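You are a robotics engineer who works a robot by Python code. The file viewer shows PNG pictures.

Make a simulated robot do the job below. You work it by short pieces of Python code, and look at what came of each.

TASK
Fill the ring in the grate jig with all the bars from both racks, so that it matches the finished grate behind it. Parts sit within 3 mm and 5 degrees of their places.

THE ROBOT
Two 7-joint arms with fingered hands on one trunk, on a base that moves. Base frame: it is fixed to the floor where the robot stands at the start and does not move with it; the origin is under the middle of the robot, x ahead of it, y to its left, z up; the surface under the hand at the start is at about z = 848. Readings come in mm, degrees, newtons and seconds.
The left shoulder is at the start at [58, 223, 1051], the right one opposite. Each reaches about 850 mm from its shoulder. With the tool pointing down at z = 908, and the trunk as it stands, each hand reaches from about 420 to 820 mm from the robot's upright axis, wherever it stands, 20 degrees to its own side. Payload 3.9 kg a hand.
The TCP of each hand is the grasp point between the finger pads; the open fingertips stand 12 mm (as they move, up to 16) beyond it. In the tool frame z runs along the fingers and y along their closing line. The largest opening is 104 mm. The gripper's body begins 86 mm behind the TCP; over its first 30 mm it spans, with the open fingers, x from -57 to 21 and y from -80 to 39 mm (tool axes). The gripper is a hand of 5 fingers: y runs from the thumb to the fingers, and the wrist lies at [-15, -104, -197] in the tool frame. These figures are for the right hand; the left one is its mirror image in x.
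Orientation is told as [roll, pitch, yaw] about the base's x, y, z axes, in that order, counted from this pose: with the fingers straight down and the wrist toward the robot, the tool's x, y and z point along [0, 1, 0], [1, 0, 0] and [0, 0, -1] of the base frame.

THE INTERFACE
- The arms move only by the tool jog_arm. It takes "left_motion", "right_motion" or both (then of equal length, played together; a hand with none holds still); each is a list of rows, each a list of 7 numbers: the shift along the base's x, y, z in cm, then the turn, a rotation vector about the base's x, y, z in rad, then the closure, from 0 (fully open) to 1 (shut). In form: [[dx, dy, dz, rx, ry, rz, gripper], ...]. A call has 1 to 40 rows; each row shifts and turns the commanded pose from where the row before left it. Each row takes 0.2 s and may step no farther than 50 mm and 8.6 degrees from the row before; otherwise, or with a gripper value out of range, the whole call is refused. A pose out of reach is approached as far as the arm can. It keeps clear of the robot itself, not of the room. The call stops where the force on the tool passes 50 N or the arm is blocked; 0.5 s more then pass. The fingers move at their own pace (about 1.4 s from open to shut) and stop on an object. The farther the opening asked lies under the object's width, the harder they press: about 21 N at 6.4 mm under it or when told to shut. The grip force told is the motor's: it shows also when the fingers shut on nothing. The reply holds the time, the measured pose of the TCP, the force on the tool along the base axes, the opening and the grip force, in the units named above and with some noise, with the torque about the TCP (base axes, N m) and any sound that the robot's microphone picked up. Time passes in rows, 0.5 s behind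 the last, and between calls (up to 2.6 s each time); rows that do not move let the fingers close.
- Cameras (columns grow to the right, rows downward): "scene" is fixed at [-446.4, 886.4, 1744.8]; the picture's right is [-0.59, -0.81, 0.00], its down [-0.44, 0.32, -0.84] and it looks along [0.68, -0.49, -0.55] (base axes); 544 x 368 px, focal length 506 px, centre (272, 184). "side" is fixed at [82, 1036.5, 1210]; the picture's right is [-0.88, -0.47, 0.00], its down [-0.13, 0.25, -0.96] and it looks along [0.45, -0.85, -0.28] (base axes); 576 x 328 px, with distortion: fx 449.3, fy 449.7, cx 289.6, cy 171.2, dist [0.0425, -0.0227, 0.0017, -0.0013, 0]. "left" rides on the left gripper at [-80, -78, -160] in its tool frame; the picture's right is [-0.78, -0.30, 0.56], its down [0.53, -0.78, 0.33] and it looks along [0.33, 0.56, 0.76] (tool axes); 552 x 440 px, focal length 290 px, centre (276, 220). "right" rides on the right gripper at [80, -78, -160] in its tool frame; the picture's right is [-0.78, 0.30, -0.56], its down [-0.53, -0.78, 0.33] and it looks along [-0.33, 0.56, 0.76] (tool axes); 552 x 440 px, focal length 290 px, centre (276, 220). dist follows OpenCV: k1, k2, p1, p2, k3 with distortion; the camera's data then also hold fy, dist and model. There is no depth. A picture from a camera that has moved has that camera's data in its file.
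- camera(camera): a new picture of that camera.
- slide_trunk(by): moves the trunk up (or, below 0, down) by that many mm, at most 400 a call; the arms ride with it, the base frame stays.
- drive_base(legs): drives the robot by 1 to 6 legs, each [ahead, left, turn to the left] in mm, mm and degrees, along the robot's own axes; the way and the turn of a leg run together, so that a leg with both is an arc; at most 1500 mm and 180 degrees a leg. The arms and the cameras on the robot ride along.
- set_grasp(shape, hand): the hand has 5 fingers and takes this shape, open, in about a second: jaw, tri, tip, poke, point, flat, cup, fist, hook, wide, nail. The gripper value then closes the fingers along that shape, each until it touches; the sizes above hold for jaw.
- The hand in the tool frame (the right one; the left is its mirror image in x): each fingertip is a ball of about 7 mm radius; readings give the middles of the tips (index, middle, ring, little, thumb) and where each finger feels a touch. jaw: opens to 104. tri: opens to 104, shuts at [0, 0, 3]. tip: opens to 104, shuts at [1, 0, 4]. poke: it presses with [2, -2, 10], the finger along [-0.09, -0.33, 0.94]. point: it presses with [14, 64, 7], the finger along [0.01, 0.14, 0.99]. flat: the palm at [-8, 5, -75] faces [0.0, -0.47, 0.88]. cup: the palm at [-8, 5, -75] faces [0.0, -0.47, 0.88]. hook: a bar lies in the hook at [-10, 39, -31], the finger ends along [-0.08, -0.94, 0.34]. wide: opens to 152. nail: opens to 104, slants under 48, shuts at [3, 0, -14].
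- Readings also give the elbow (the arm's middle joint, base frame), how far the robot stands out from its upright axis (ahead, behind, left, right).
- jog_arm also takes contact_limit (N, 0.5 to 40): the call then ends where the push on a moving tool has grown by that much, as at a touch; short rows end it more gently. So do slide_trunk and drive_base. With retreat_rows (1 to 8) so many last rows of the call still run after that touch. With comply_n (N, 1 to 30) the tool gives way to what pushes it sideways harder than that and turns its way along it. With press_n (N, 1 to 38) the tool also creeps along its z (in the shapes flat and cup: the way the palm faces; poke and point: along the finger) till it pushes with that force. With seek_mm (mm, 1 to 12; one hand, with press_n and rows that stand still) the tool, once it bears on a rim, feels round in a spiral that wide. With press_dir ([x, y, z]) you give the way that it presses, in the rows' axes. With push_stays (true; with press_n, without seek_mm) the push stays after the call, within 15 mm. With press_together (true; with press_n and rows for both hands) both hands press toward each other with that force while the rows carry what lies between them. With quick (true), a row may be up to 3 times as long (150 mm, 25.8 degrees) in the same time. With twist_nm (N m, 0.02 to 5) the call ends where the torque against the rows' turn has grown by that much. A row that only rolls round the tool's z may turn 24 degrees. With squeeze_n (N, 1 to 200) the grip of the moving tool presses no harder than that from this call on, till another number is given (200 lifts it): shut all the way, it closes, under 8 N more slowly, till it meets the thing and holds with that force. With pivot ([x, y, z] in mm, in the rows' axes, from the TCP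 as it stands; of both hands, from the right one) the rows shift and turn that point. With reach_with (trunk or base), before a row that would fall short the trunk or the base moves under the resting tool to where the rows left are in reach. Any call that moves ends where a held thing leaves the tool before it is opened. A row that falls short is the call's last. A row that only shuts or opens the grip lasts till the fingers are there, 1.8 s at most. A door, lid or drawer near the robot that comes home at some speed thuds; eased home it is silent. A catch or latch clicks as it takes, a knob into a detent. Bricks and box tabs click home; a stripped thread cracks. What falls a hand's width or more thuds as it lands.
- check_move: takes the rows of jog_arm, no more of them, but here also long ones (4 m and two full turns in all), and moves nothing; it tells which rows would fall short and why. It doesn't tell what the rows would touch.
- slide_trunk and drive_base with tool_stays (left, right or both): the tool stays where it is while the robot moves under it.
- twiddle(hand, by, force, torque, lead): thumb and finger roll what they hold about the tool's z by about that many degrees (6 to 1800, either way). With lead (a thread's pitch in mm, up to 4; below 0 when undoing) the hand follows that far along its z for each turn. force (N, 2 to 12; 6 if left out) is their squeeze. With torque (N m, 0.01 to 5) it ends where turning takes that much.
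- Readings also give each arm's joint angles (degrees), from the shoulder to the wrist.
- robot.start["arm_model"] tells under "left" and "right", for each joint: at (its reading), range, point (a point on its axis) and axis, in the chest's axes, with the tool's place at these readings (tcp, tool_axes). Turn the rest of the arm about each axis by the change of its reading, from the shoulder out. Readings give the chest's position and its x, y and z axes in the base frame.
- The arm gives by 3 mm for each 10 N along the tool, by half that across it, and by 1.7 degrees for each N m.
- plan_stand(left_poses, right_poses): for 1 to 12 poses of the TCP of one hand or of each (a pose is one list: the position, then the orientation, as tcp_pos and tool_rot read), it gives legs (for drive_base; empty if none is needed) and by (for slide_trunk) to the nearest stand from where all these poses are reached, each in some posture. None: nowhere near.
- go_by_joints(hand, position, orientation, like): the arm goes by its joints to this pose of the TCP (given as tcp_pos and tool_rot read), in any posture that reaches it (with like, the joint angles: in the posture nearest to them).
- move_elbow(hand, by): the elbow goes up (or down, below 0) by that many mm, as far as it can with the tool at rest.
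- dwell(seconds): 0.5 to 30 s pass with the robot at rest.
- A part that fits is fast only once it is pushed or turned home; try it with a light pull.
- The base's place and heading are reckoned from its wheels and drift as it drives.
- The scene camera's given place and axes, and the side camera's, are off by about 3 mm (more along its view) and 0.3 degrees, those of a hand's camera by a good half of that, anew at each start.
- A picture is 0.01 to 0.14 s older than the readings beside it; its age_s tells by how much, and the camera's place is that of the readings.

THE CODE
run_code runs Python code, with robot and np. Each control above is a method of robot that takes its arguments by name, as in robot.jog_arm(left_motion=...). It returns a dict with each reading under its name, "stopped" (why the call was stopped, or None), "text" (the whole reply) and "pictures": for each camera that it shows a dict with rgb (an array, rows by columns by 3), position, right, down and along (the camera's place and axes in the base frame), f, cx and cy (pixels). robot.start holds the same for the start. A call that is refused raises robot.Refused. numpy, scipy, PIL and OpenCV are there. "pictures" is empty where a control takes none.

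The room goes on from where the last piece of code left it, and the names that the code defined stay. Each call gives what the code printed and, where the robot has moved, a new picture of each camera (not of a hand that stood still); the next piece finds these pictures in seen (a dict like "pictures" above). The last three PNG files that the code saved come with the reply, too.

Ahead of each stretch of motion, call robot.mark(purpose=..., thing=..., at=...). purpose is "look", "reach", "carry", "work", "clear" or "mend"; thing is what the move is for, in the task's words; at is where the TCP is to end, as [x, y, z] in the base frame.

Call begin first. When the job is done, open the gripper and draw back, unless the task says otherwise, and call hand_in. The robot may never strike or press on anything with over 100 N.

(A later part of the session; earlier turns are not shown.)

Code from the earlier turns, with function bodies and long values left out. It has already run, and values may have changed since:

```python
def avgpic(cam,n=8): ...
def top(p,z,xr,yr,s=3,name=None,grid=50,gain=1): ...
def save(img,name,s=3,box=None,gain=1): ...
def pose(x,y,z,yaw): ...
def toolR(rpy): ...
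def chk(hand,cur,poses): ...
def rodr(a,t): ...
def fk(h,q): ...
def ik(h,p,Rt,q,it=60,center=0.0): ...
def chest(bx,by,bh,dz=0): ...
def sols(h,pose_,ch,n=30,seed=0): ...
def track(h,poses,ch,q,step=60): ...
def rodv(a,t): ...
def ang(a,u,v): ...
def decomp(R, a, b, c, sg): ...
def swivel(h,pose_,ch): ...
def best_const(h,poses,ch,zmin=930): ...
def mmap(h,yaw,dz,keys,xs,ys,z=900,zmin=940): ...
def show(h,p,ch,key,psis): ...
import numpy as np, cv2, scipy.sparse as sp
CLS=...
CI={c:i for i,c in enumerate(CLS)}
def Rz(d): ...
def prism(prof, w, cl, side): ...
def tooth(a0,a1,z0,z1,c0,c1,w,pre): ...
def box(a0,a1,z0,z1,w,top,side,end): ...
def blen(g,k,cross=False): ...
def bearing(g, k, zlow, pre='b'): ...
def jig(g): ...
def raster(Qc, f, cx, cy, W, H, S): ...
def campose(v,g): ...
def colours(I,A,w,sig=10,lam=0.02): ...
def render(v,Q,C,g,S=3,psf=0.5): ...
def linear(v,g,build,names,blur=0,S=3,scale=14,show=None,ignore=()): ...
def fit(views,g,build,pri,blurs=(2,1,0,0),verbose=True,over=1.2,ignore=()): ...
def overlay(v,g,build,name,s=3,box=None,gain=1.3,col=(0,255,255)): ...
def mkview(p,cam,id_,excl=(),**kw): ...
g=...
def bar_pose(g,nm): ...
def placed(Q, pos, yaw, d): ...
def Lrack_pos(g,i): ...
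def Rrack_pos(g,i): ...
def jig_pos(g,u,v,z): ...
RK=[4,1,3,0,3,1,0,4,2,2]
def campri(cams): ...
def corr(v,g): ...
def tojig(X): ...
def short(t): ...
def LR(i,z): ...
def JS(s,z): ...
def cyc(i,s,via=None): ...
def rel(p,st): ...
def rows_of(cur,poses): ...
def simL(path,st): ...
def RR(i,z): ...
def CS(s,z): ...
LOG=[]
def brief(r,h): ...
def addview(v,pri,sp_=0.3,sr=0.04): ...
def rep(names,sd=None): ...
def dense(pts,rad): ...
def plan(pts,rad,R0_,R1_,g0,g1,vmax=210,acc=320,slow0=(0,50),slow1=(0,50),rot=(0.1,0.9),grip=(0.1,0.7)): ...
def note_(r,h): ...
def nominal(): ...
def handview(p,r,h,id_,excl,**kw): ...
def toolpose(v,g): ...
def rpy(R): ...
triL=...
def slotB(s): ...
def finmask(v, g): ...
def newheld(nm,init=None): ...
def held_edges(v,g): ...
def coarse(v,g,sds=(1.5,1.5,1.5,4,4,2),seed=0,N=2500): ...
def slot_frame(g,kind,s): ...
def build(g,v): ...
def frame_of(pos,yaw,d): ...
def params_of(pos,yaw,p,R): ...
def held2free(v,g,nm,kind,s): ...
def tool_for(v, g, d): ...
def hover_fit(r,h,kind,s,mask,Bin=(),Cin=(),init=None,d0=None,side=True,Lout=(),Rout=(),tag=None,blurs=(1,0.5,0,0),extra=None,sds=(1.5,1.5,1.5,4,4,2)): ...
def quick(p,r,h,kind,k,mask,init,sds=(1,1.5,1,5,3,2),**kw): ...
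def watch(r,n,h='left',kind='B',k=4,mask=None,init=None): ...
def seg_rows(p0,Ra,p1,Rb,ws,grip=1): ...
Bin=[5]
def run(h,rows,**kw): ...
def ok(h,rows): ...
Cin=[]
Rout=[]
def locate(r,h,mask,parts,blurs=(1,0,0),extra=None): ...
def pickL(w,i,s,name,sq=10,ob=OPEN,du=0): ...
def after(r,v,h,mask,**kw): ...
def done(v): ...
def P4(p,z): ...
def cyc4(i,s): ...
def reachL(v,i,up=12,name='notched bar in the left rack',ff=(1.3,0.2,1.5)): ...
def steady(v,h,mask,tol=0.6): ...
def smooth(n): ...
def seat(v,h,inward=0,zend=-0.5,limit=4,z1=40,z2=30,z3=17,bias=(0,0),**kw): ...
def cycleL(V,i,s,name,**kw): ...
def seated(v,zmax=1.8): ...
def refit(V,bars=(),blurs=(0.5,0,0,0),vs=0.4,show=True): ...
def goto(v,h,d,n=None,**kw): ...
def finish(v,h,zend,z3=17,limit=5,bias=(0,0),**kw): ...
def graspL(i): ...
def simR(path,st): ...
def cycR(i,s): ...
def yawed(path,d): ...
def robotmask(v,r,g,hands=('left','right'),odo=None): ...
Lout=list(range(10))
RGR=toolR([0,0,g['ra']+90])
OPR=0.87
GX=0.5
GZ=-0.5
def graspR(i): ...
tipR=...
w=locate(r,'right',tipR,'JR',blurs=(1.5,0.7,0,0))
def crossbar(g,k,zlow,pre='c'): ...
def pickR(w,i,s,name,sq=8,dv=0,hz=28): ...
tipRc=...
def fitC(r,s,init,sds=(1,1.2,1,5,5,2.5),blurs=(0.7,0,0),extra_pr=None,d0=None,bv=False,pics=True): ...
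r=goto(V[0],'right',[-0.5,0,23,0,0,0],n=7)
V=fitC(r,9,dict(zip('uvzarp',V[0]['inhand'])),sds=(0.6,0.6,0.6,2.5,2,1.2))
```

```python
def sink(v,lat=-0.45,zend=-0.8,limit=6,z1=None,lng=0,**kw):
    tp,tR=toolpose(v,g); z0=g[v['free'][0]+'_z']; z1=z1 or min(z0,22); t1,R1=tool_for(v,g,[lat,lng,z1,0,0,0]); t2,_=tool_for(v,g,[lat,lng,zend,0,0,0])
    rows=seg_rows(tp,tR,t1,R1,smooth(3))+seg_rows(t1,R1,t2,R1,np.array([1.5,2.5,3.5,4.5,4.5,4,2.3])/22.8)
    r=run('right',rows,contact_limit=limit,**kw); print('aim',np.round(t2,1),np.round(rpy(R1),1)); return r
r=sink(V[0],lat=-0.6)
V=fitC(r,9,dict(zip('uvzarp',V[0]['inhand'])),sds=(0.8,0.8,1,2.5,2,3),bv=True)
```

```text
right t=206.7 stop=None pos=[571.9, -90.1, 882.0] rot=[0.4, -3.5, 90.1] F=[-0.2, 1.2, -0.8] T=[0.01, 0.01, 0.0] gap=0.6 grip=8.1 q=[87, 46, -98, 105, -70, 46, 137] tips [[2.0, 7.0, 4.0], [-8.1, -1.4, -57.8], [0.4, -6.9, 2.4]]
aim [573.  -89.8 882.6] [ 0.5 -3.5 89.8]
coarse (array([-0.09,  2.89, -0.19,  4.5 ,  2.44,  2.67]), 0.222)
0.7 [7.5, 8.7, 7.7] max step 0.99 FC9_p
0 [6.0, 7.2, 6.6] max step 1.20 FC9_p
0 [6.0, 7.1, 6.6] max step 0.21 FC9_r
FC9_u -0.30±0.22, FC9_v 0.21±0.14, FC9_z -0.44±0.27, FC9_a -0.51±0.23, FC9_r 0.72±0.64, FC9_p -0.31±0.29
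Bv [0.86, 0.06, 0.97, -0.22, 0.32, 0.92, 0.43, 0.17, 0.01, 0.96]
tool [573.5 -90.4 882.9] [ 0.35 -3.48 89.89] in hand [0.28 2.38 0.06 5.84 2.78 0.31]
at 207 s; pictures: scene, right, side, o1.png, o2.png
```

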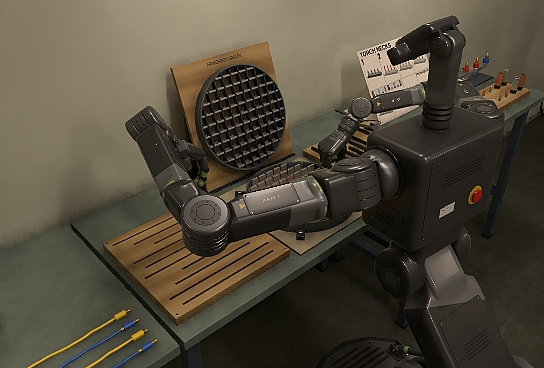

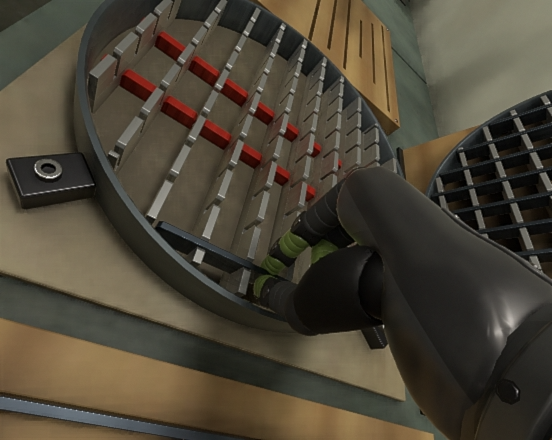

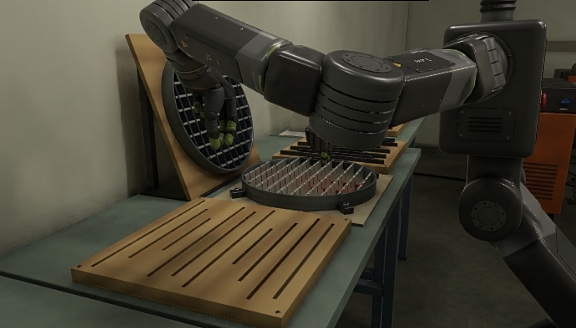

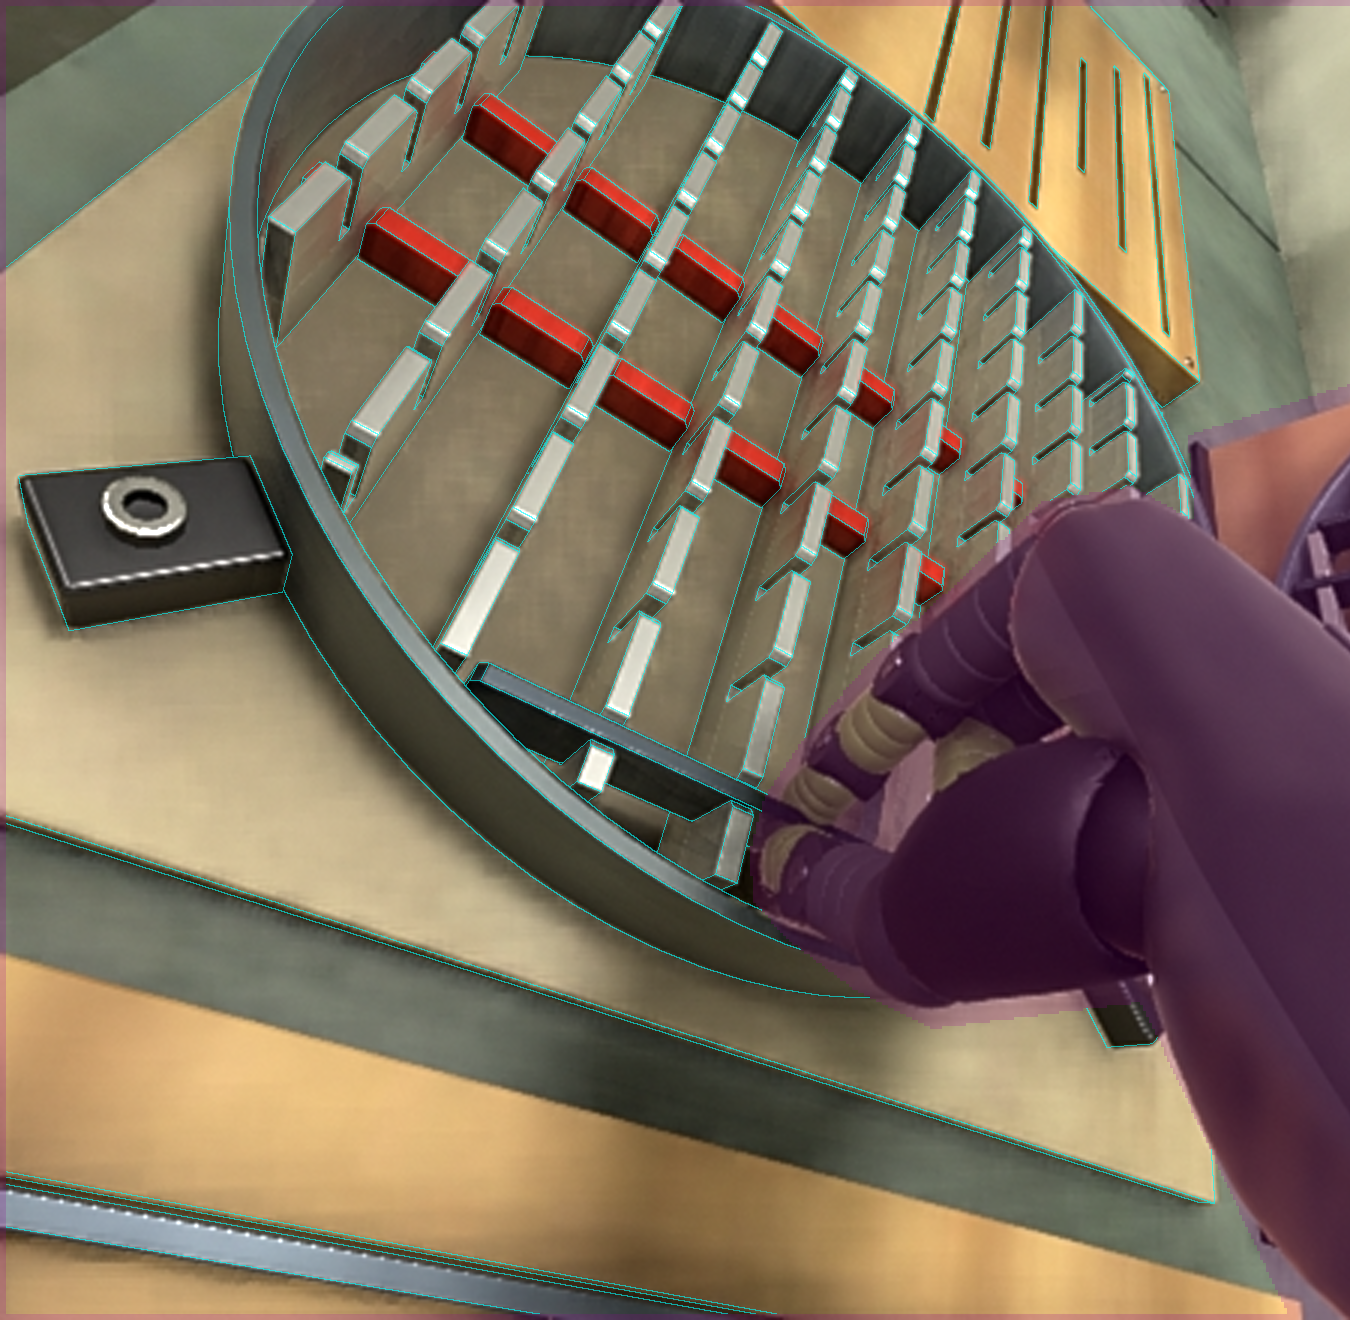

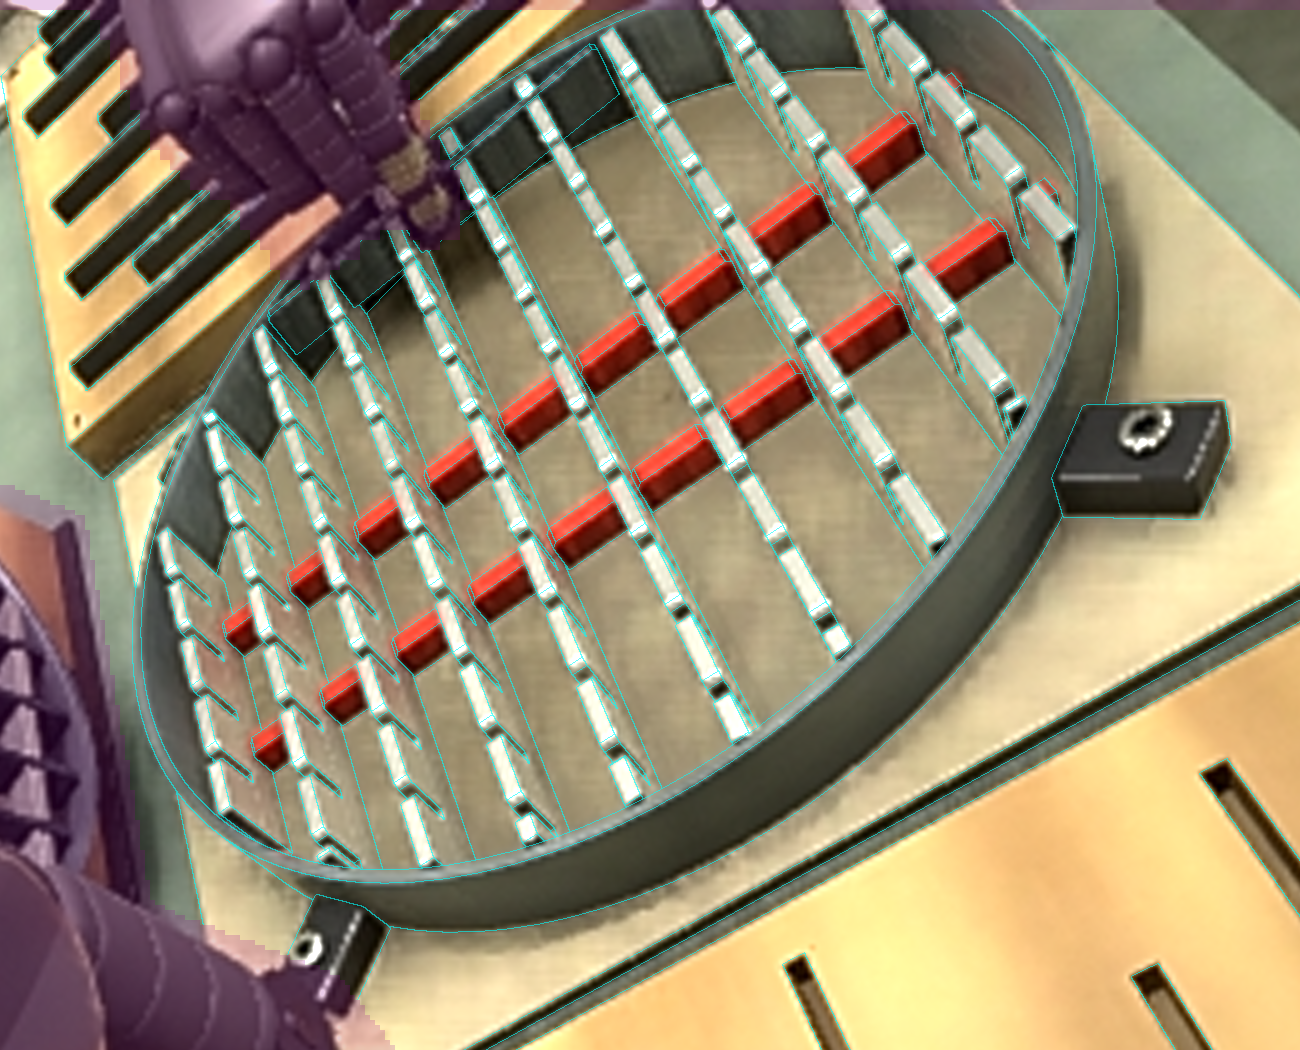

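```python
import inspect
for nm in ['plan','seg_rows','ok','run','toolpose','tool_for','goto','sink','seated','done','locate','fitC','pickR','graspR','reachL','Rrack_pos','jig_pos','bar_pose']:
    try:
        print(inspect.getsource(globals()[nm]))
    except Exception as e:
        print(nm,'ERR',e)
print(r['text'])
```

```text
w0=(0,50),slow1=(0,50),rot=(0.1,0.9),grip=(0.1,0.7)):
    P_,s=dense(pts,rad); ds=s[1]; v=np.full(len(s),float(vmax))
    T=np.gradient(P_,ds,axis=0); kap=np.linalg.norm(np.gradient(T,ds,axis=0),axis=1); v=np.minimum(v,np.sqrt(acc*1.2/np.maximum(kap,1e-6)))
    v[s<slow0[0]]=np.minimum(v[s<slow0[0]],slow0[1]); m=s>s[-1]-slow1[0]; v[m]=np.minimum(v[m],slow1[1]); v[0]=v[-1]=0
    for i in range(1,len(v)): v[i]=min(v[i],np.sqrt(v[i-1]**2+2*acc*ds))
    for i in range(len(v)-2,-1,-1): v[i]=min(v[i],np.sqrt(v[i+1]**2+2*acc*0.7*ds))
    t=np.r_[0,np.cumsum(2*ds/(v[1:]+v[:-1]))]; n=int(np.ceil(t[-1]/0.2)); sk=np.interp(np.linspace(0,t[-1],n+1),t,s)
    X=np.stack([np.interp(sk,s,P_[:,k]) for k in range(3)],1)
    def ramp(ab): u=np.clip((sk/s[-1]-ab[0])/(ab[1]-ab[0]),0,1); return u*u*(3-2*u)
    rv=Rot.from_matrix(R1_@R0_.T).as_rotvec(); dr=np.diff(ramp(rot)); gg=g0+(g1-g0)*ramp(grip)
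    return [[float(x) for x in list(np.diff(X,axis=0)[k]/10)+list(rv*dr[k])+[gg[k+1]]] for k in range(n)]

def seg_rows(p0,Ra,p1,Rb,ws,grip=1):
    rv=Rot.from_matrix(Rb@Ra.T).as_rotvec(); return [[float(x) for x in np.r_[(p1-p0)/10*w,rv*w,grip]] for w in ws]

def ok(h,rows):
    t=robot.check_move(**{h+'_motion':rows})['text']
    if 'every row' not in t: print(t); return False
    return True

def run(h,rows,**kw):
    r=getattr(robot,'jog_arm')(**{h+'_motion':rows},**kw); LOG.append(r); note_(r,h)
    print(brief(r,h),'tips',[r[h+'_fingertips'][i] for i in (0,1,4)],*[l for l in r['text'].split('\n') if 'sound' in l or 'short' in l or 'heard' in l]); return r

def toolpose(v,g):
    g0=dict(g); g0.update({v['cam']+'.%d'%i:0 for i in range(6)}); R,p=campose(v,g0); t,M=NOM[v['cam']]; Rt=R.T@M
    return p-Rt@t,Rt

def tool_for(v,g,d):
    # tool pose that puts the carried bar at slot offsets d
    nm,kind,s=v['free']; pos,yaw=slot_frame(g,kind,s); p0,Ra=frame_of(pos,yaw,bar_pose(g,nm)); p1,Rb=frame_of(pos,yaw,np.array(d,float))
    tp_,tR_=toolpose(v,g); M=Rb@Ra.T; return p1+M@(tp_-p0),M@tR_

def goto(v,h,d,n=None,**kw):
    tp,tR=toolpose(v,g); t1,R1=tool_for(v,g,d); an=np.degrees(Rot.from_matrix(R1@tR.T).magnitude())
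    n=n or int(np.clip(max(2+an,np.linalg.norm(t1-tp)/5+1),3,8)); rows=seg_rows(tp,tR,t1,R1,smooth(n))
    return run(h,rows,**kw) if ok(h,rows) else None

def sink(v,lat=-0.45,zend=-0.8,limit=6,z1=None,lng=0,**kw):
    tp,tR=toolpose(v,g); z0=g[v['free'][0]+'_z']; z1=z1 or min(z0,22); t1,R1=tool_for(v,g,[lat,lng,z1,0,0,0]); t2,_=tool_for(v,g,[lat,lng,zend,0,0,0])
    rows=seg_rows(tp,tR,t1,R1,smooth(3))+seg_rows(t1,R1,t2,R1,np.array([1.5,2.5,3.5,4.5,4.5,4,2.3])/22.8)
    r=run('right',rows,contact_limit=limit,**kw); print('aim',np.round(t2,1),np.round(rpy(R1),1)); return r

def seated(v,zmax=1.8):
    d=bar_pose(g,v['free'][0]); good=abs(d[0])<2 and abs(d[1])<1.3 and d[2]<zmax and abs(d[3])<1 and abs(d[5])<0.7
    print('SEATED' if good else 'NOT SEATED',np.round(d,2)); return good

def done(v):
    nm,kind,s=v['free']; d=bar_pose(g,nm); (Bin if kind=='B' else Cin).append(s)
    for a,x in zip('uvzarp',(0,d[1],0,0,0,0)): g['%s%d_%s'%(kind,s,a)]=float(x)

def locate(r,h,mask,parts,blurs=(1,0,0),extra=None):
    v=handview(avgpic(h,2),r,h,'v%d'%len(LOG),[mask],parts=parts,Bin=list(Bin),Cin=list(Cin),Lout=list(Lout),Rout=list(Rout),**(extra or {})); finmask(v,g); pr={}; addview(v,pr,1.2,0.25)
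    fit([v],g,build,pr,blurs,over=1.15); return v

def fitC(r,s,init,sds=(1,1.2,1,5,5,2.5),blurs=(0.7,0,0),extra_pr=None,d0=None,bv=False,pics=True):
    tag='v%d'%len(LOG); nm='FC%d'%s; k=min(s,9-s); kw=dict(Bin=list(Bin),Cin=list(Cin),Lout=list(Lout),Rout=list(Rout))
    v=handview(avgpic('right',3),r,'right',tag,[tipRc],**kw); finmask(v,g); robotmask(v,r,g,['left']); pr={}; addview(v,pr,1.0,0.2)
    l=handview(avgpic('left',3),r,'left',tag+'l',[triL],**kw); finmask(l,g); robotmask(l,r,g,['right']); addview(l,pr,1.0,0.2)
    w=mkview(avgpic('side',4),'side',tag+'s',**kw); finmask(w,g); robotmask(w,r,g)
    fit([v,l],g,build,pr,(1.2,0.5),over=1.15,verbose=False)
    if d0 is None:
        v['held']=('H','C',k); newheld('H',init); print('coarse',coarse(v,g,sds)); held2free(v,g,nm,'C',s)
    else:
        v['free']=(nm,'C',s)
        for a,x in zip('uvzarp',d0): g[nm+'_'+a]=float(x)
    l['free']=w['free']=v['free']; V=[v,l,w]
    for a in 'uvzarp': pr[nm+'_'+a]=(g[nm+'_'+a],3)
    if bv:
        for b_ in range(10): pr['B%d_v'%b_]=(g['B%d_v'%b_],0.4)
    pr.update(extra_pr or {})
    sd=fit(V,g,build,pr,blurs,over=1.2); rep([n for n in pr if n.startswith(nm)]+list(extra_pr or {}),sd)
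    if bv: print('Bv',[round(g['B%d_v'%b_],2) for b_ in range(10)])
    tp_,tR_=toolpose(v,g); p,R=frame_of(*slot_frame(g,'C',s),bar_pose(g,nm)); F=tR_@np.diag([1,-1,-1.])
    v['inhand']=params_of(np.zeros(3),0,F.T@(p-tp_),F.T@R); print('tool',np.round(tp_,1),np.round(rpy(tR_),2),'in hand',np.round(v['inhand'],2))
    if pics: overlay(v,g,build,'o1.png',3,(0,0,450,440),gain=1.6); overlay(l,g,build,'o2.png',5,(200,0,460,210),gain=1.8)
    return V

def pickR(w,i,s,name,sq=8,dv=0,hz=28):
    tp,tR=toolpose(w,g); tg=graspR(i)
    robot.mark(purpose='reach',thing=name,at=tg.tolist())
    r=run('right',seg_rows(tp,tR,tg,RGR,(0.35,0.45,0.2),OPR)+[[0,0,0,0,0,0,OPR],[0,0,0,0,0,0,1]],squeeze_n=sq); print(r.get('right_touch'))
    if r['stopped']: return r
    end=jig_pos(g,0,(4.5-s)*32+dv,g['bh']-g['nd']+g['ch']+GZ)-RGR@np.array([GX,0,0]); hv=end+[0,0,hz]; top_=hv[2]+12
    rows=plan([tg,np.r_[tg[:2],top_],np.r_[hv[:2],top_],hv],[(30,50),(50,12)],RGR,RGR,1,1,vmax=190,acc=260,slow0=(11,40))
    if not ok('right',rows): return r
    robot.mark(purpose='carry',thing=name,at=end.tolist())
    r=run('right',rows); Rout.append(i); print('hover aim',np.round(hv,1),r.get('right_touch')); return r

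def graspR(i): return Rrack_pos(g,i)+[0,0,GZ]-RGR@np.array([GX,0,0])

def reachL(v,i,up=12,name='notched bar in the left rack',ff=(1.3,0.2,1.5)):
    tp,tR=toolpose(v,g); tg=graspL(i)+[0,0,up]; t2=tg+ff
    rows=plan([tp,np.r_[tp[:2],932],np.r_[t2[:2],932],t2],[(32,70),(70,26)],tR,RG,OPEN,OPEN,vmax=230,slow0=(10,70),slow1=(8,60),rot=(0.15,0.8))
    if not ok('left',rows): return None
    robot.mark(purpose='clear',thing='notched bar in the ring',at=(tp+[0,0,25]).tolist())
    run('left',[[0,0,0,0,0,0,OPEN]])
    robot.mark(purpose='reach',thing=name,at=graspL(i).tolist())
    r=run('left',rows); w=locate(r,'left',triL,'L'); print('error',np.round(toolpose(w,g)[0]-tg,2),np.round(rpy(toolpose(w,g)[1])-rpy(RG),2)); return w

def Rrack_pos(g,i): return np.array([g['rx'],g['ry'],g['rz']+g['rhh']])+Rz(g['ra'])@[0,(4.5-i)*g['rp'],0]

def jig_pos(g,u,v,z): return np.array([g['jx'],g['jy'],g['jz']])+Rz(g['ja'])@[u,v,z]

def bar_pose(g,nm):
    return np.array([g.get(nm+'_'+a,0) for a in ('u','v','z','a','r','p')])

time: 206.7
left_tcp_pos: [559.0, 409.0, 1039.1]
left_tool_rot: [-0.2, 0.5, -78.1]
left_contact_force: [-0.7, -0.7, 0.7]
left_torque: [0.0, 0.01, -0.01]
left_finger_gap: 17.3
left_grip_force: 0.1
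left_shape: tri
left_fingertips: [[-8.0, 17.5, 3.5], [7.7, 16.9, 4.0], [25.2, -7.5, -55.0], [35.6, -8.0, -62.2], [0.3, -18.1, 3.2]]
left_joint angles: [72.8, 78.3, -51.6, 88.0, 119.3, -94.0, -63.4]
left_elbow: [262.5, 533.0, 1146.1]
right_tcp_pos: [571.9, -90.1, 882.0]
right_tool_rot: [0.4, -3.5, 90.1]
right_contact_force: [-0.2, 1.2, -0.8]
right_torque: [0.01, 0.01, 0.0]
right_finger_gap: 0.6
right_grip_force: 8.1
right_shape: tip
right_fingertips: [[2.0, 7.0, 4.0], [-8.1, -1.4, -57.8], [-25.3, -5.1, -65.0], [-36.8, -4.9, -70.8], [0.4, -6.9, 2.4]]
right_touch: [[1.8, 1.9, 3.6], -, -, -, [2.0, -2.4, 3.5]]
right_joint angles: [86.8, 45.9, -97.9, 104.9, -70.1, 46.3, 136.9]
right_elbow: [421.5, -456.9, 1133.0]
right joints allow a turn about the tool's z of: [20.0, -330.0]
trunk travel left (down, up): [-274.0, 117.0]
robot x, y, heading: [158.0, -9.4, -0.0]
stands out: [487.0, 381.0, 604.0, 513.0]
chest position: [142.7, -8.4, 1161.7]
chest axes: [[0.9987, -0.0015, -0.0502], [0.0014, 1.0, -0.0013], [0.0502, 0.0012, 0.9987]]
at 207 s; pictures: none, as the robot has not moved
```

```python
from PIL import Image
for c in ['right','left','scene']:
    p=robot.camera(camera=c)['pictures'][c]
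    Image.fromarray(p['rgb']).resize((p['rgb'].shape[1]*2,p['rgb'].shape[0]*2),Image.BICUBIC).save('c_%s.png'%c)
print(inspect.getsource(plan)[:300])
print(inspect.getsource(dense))
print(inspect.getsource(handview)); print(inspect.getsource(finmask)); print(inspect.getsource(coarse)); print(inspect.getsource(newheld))
print({k:round(float(v),2) for k,v in g.items() if '.' not in k and not k.startswith('F')})
```

```text
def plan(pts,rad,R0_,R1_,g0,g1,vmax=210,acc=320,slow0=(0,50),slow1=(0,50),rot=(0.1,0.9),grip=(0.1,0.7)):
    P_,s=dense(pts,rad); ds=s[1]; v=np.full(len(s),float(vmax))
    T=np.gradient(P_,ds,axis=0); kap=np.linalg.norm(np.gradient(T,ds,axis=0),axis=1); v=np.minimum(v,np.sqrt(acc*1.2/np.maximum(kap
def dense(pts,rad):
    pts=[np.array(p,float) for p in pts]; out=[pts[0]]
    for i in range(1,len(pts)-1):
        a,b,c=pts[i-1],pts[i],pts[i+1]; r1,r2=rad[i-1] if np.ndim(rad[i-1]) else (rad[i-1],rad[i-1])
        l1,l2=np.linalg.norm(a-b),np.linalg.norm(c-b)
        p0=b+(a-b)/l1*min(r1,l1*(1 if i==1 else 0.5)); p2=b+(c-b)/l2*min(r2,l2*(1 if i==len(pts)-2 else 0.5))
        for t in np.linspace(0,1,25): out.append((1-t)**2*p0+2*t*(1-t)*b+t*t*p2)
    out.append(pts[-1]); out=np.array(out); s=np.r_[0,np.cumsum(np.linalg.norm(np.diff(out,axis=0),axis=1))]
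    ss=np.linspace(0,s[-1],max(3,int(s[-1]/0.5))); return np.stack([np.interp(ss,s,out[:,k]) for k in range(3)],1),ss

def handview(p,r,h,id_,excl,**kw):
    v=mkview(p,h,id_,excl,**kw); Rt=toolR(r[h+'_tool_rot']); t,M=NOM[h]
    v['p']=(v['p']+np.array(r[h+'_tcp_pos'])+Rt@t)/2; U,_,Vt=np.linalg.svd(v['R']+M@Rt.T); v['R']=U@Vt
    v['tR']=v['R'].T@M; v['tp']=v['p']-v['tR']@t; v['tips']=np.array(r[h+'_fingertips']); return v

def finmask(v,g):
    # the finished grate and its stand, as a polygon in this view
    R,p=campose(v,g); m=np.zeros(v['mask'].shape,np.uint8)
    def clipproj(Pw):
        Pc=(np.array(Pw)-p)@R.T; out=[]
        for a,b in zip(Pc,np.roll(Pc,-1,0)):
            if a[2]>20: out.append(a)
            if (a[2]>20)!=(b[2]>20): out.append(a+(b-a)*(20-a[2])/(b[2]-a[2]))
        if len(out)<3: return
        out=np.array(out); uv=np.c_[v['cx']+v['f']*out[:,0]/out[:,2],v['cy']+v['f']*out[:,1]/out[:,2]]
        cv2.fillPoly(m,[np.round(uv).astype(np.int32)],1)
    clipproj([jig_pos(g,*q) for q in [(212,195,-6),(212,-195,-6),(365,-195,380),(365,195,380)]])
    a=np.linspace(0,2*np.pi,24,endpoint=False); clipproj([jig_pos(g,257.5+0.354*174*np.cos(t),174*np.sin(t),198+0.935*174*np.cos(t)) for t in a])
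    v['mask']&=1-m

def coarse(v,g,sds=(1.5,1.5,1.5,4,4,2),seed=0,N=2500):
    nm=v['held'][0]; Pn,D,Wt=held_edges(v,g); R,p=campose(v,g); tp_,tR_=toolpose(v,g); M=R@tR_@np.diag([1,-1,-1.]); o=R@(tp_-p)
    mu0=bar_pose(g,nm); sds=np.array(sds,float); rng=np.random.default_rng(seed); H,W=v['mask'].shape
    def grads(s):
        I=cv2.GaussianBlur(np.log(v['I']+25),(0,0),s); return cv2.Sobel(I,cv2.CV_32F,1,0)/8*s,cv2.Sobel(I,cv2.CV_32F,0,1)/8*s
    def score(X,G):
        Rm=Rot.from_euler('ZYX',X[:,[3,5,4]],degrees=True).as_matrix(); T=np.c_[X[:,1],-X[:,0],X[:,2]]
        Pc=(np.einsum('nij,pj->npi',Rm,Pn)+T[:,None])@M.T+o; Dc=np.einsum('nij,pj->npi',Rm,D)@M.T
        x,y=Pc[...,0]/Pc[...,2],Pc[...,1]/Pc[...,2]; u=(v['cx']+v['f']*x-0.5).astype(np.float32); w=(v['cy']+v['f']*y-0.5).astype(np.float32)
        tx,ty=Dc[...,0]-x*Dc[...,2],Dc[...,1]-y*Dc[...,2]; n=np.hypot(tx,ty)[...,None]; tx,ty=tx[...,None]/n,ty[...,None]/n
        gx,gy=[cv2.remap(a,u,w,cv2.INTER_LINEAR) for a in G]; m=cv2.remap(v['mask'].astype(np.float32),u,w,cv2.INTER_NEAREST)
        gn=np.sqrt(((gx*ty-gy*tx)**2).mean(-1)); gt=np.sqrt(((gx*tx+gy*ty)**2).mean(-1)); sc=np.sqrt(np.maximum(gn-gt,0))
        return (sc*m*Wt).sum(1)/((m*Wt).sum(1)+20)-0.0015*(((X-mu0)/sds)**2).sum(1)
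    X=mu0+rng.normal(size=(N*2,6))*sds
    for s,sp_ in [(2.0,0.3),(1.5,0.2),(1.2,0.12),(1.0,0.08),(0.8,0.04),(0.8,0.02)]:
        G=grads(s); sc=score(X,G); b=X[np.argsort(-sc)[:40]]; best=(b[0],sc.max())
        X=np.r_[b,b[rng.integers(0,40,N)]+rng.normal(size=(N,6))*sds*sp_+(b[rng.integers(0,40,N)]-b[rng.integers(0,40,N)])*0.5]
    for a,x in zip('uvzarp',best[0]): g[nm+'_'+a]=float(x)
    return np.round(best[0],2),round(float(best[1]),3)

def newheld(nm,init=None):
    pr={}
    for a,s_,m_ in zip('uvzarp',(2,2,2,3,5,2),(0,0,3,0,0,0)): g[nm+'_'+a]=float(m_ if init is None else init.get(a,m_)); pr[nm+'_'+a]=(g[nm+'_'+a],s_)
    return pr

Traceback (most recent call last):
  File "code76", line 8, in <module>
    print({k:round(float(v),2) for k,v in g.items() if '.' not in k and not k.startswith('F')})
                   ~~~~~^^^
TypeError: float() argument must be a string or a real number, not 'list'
at 207 s; pictures: c_right.png, c_left.png, c_scene.png
```

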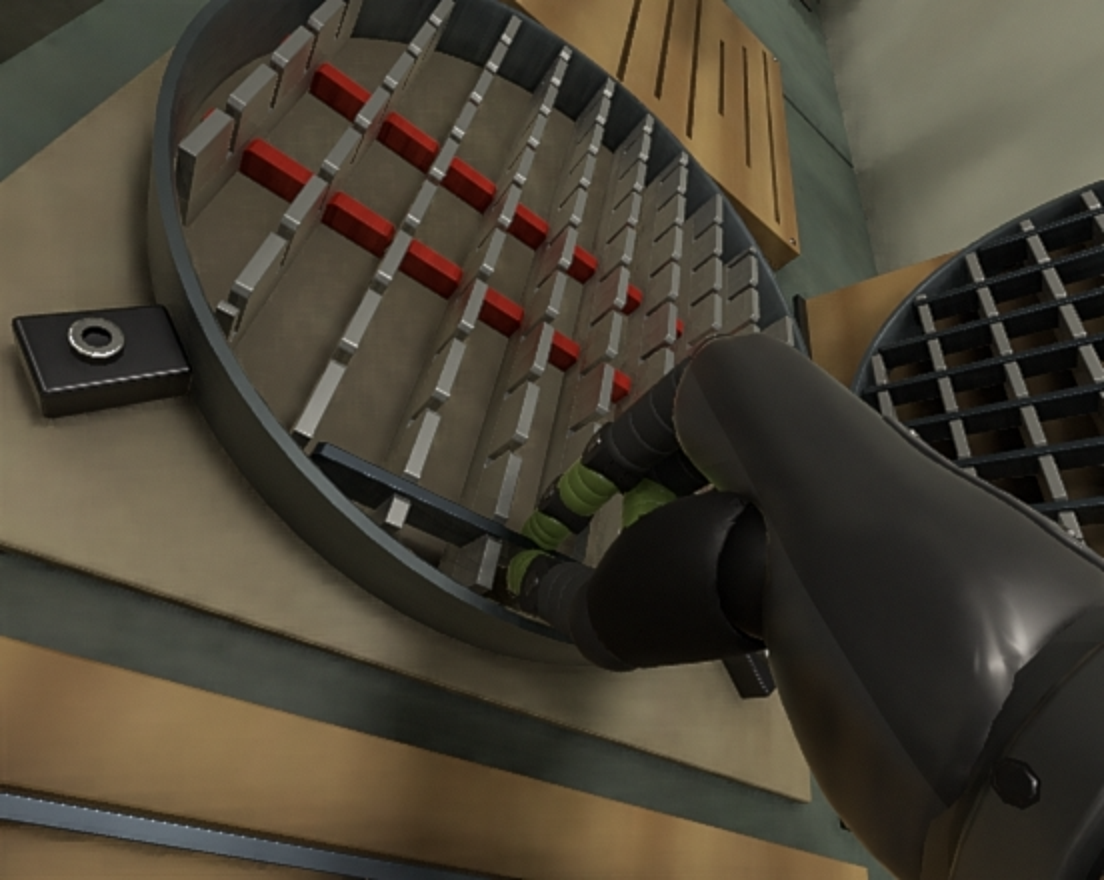

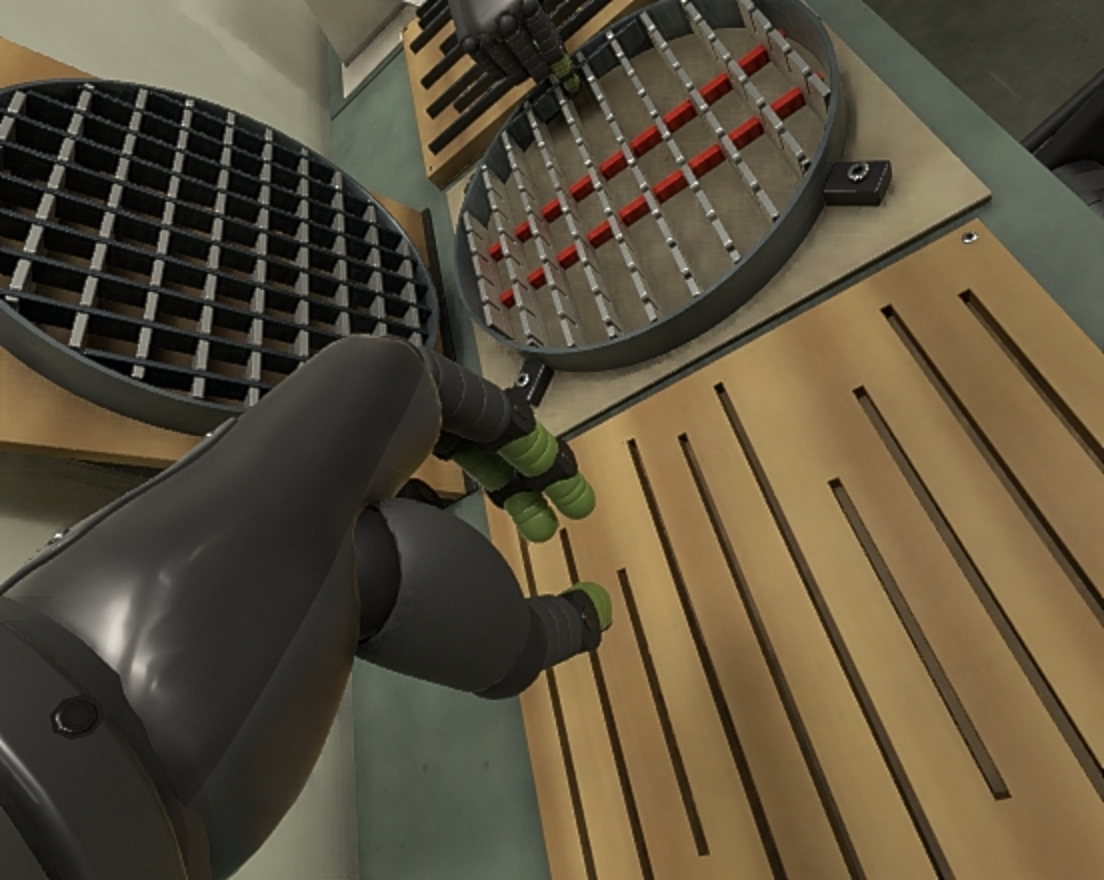

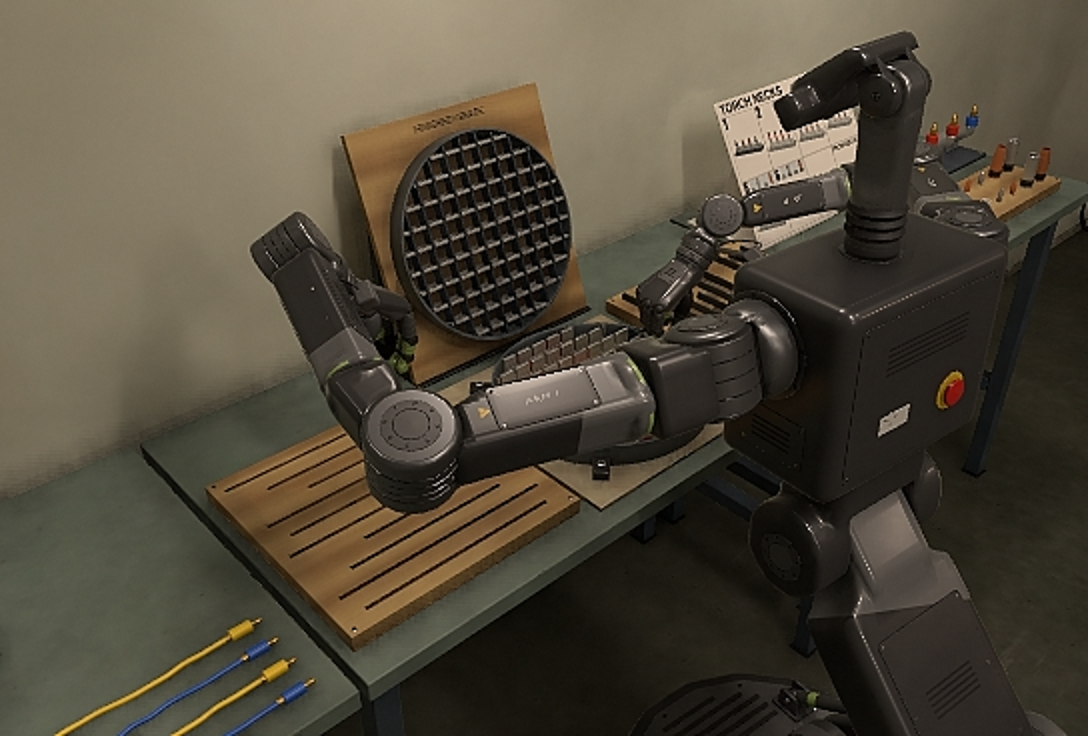

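```python
print(g['ra'],g['ja'],RK)
RGR=toolR([0,-3.5,g['ra']+90-6.4]); GX=1.8
def reachR(v,i,up=12,name='cross bar in the right rack',rel=0.9,ff=(0,0,0)):
    tp,tR=toolpose(v,g); tg=graspR(i)+[0,0,up]; t2=tg+ff
    rows=plan([tp,np.r_[tp[:2],918],np.r_[t2[:2],918],t2],[(22,60),(60,22)],tR,RGR,rel,OPR,vmax=230,slow0=(10,70),slow1=(8,60),rot=(0.15,0.8),grip=(0.2,0.6))
    if not ok('right',rows): return None
    robot.mark(purpose='clear',thing='cross bar in the ring',at=(tp+[0,0,25]).tolist())
    run('right',[[0,0,0,0,0,0,rel]])
    robot.mark(purpose='reach',thing=name,at=graspR(i).tolist())
    r=run('right',rows); w=locate(r,'right',tipR,'JR'); print('error',np.round(toolpose(w,g)[0]-tg,2),np.round(rpy(toolpose(w,g)[1])-rpy(RGR),2)); return w
done(V[0]); print(Cin,Rout)
w=reachR(V[0],5)
overlay(w,g,build,'o1.png',2.5,(0,0,552,440),gain=1.5)
```

```text
6.207870626422592 6.237375260480445 [4, 1, 3, 0, 3, 1, 0, 4, 2, 2]
[9] [6]
right t=208.2 stop=None pos=[571.6, -89.6, 882.5] rot=[0.4, -3.5, 90.1] F=[0.3, 1.1, 0.4] T=[0.02, 0.01, -0.01] gap=9.9 grip=0.1 q=[87, 46, -98, 105, -70, 46, 137] tips [[1.0, 13.3, 4.9], [-8.2, -4.5, -54.2], [0.9, -10.8, 1.8]]
right t=211.6 stop=None pos=[614.4, -346.2, 886.7] rot=[0.4, -3.7, 89.9] F=[0.3, -0.9, 0.0] T=[0.0, -0.01, -0.01] gap=8.9 grip=0.1 q=[85, 65, -92, 80, -50, 72, 95] tips [[-0.2, 13.4, 4.3], [-7.3, -4.2, -46.1], [-0.6, -13.3, 2.9]]
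1 [11.5] max step 1.21 v81.0
0 [6.7] max step 0.16 v81.1
0 [6.4] max step 0.16 v81.2
error [-0.14 -0.53 -0.63] [ 0.38 -0.13  0.08]
Traceback (most recent call last):
  File "code77", line 13, in <module>
    overlay(w,g,build,'o1.png',2.5,(0,0,552,440),gain=1.5)
    ~~~~~~~^^^^^^^^^^^^^^^^^^^^^^^^^^^^^^^^^^^^^^^^^^^^^^^
TypeError: expected a sequence of integers or a single integer, got '1518000.0'
at 212 s; pictures: scene, right, side
```

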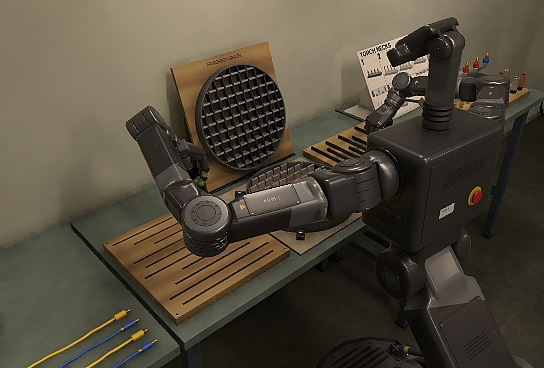

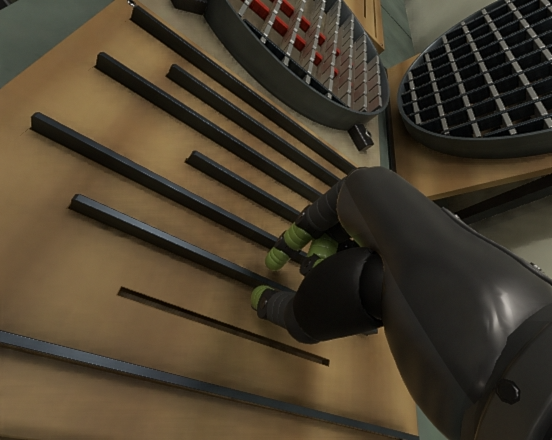

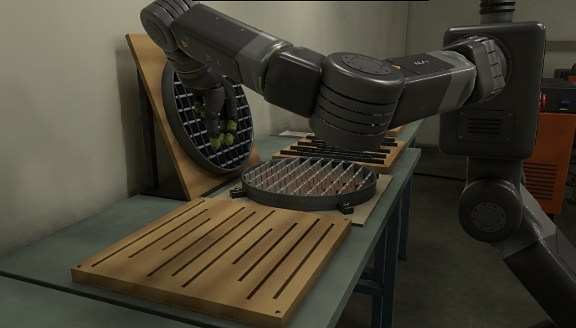

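```python
overlay(w,g,build,'o1.png',3,(0,0,450,440),gain=1.5)
r=LOG[-1]; print(r['right_fingertips'], r['right_finger_gap'])
print(robot.camera(camera='right').get('right_finger_gap'))
```

```text
[[-0.2, 13.4, 4.3], [-7.3, -4.2, -46.1], [-24.9, -6.8, -56.6], [-35.9, -8.1, -61.9], [-0.6, -13.3, 2.9]] 8.9
None
at 212 s; pictures: o1.png
```

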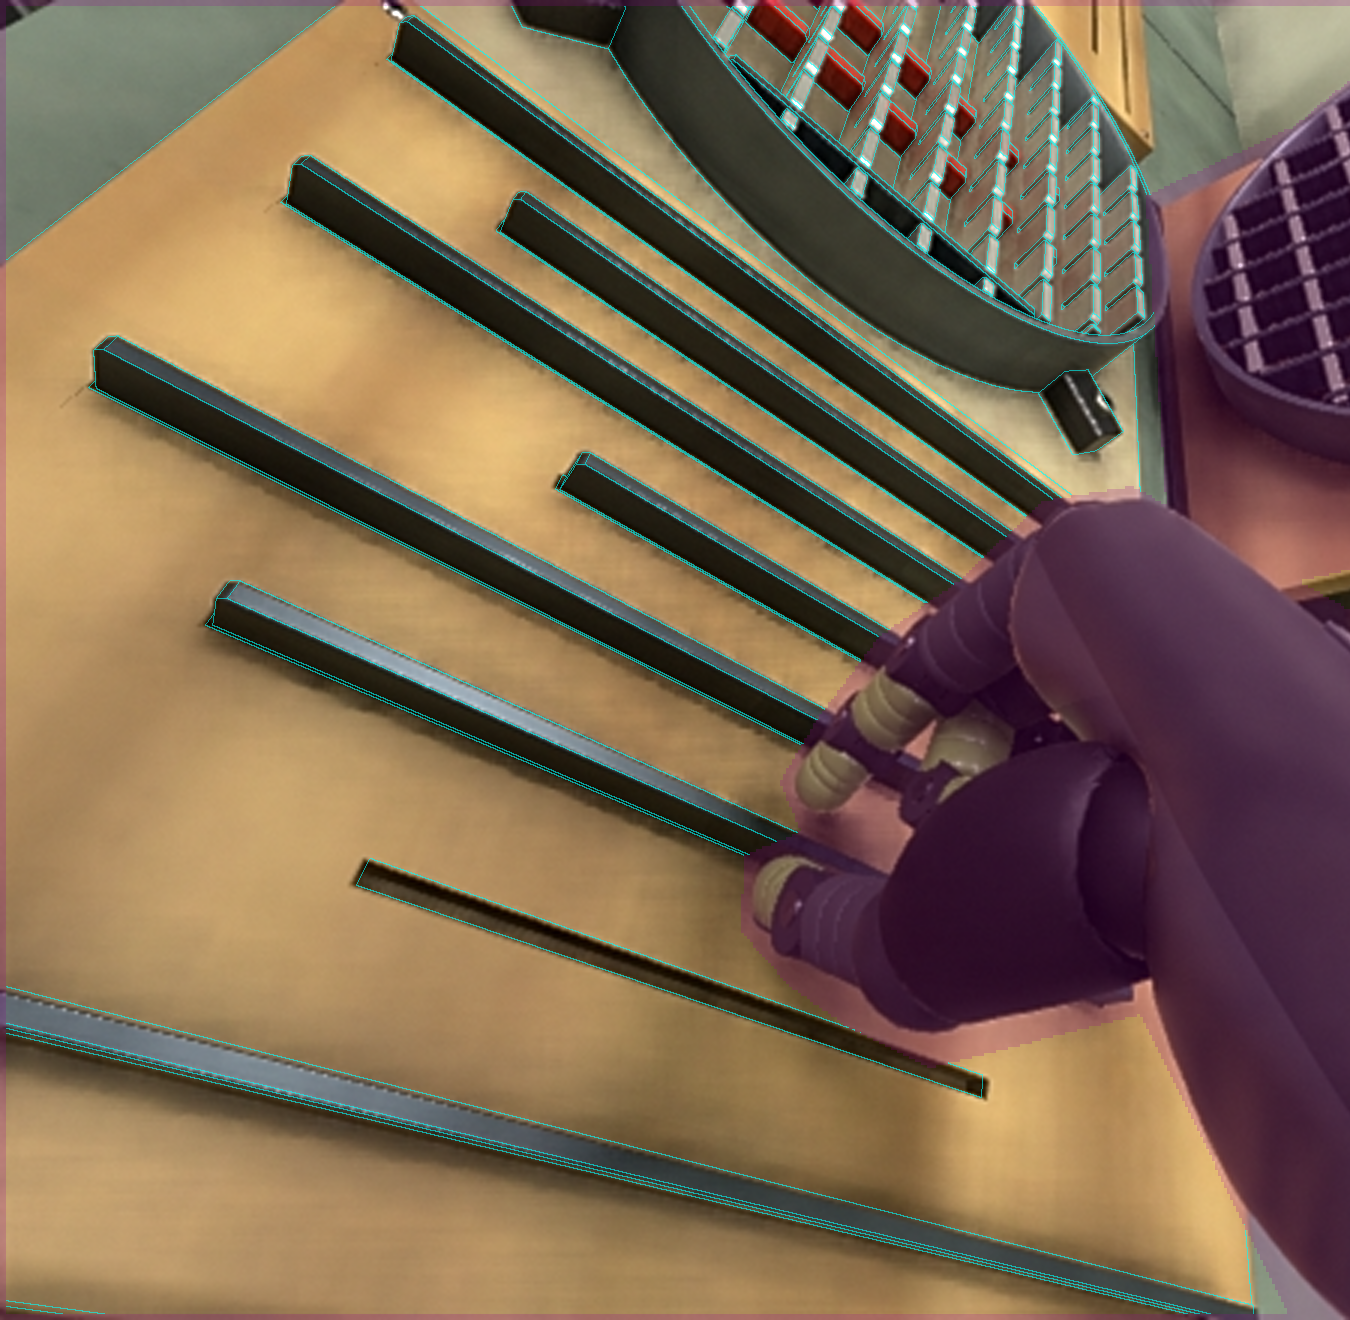

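```python
r=pickR(w,5,8,'cross bar in the right rack',hz=26)
INH=dict(u=0,v=1.8,z=0.3,a=6.4,r=3.5,p=0)
V=fitC(r,8,INH,sds=(1,1.2,1,3,4,2))
```

```text
right t=213.3 stop=None pos=[615.3, -346.2, 875.7] rot=[0.0, -3.3, 89.9] F=[0.6, 0.6, 1.7] T=[0.01, 0.02, -0.02] gap=0.2 grip=7.9 q=[84, 65, -92, 80, -51, 71, 94] tips [[1.1, 6.3, 4.4], [-8.2, -3.7, -49.7], [-0.6, -7.1, 2.8]]
[[1.1, 1.9, 3.9], None, None, None, [1.2, -4.7, 5.0]]
right t=216.9 stop=None pos=[568.9, -57.9, 909.9] rot=[-0.3, -3.6, 90.0] F=[-0.2, 0.3, -1.6] T=[0.02, -0.01, -0.02] gap=0.2 grip=7.6 q=[92, 42, -99, 107, -71, 45, 145] tips [[1.1, 6.3, 4.4], [-8.2, -2.0, -58.5], [-0.6, -7.1, 2.8]]
hover aim [569.3 -58.6 909. ] [[1.6, 0.9, 4.7], None, None, None, [0.7, -3.0, 2.9]]
coarse (array([-1.21,  2.47, -0.06,  5.78,  1.36,  0.81]), 0.323)
0.7 [7.8, 8.3, 7.6] max step 0.81 FC8_p
0 [6.3, 6.8, 6.5] max step 0.50 FC8_r
0 [6.3, 6.8, 6.5] max step 0.14 FC8_r
FC8_u -0.17±0.10, FC8_v -1.64±0.12, FC8_z 25.16±0.16, FC8_a -0.98±0.06, FC8_r 1.27±0.23, FC8_p -2.23±0.11
tool [568.9 -57.8 909.1] [-0.12 -3.62 89.86] in hand [-0.81  3.12 -0.44  5.53  2.32  1.76]
at 217 s; pictures: scene, right, side, o1.png, o2.png
```

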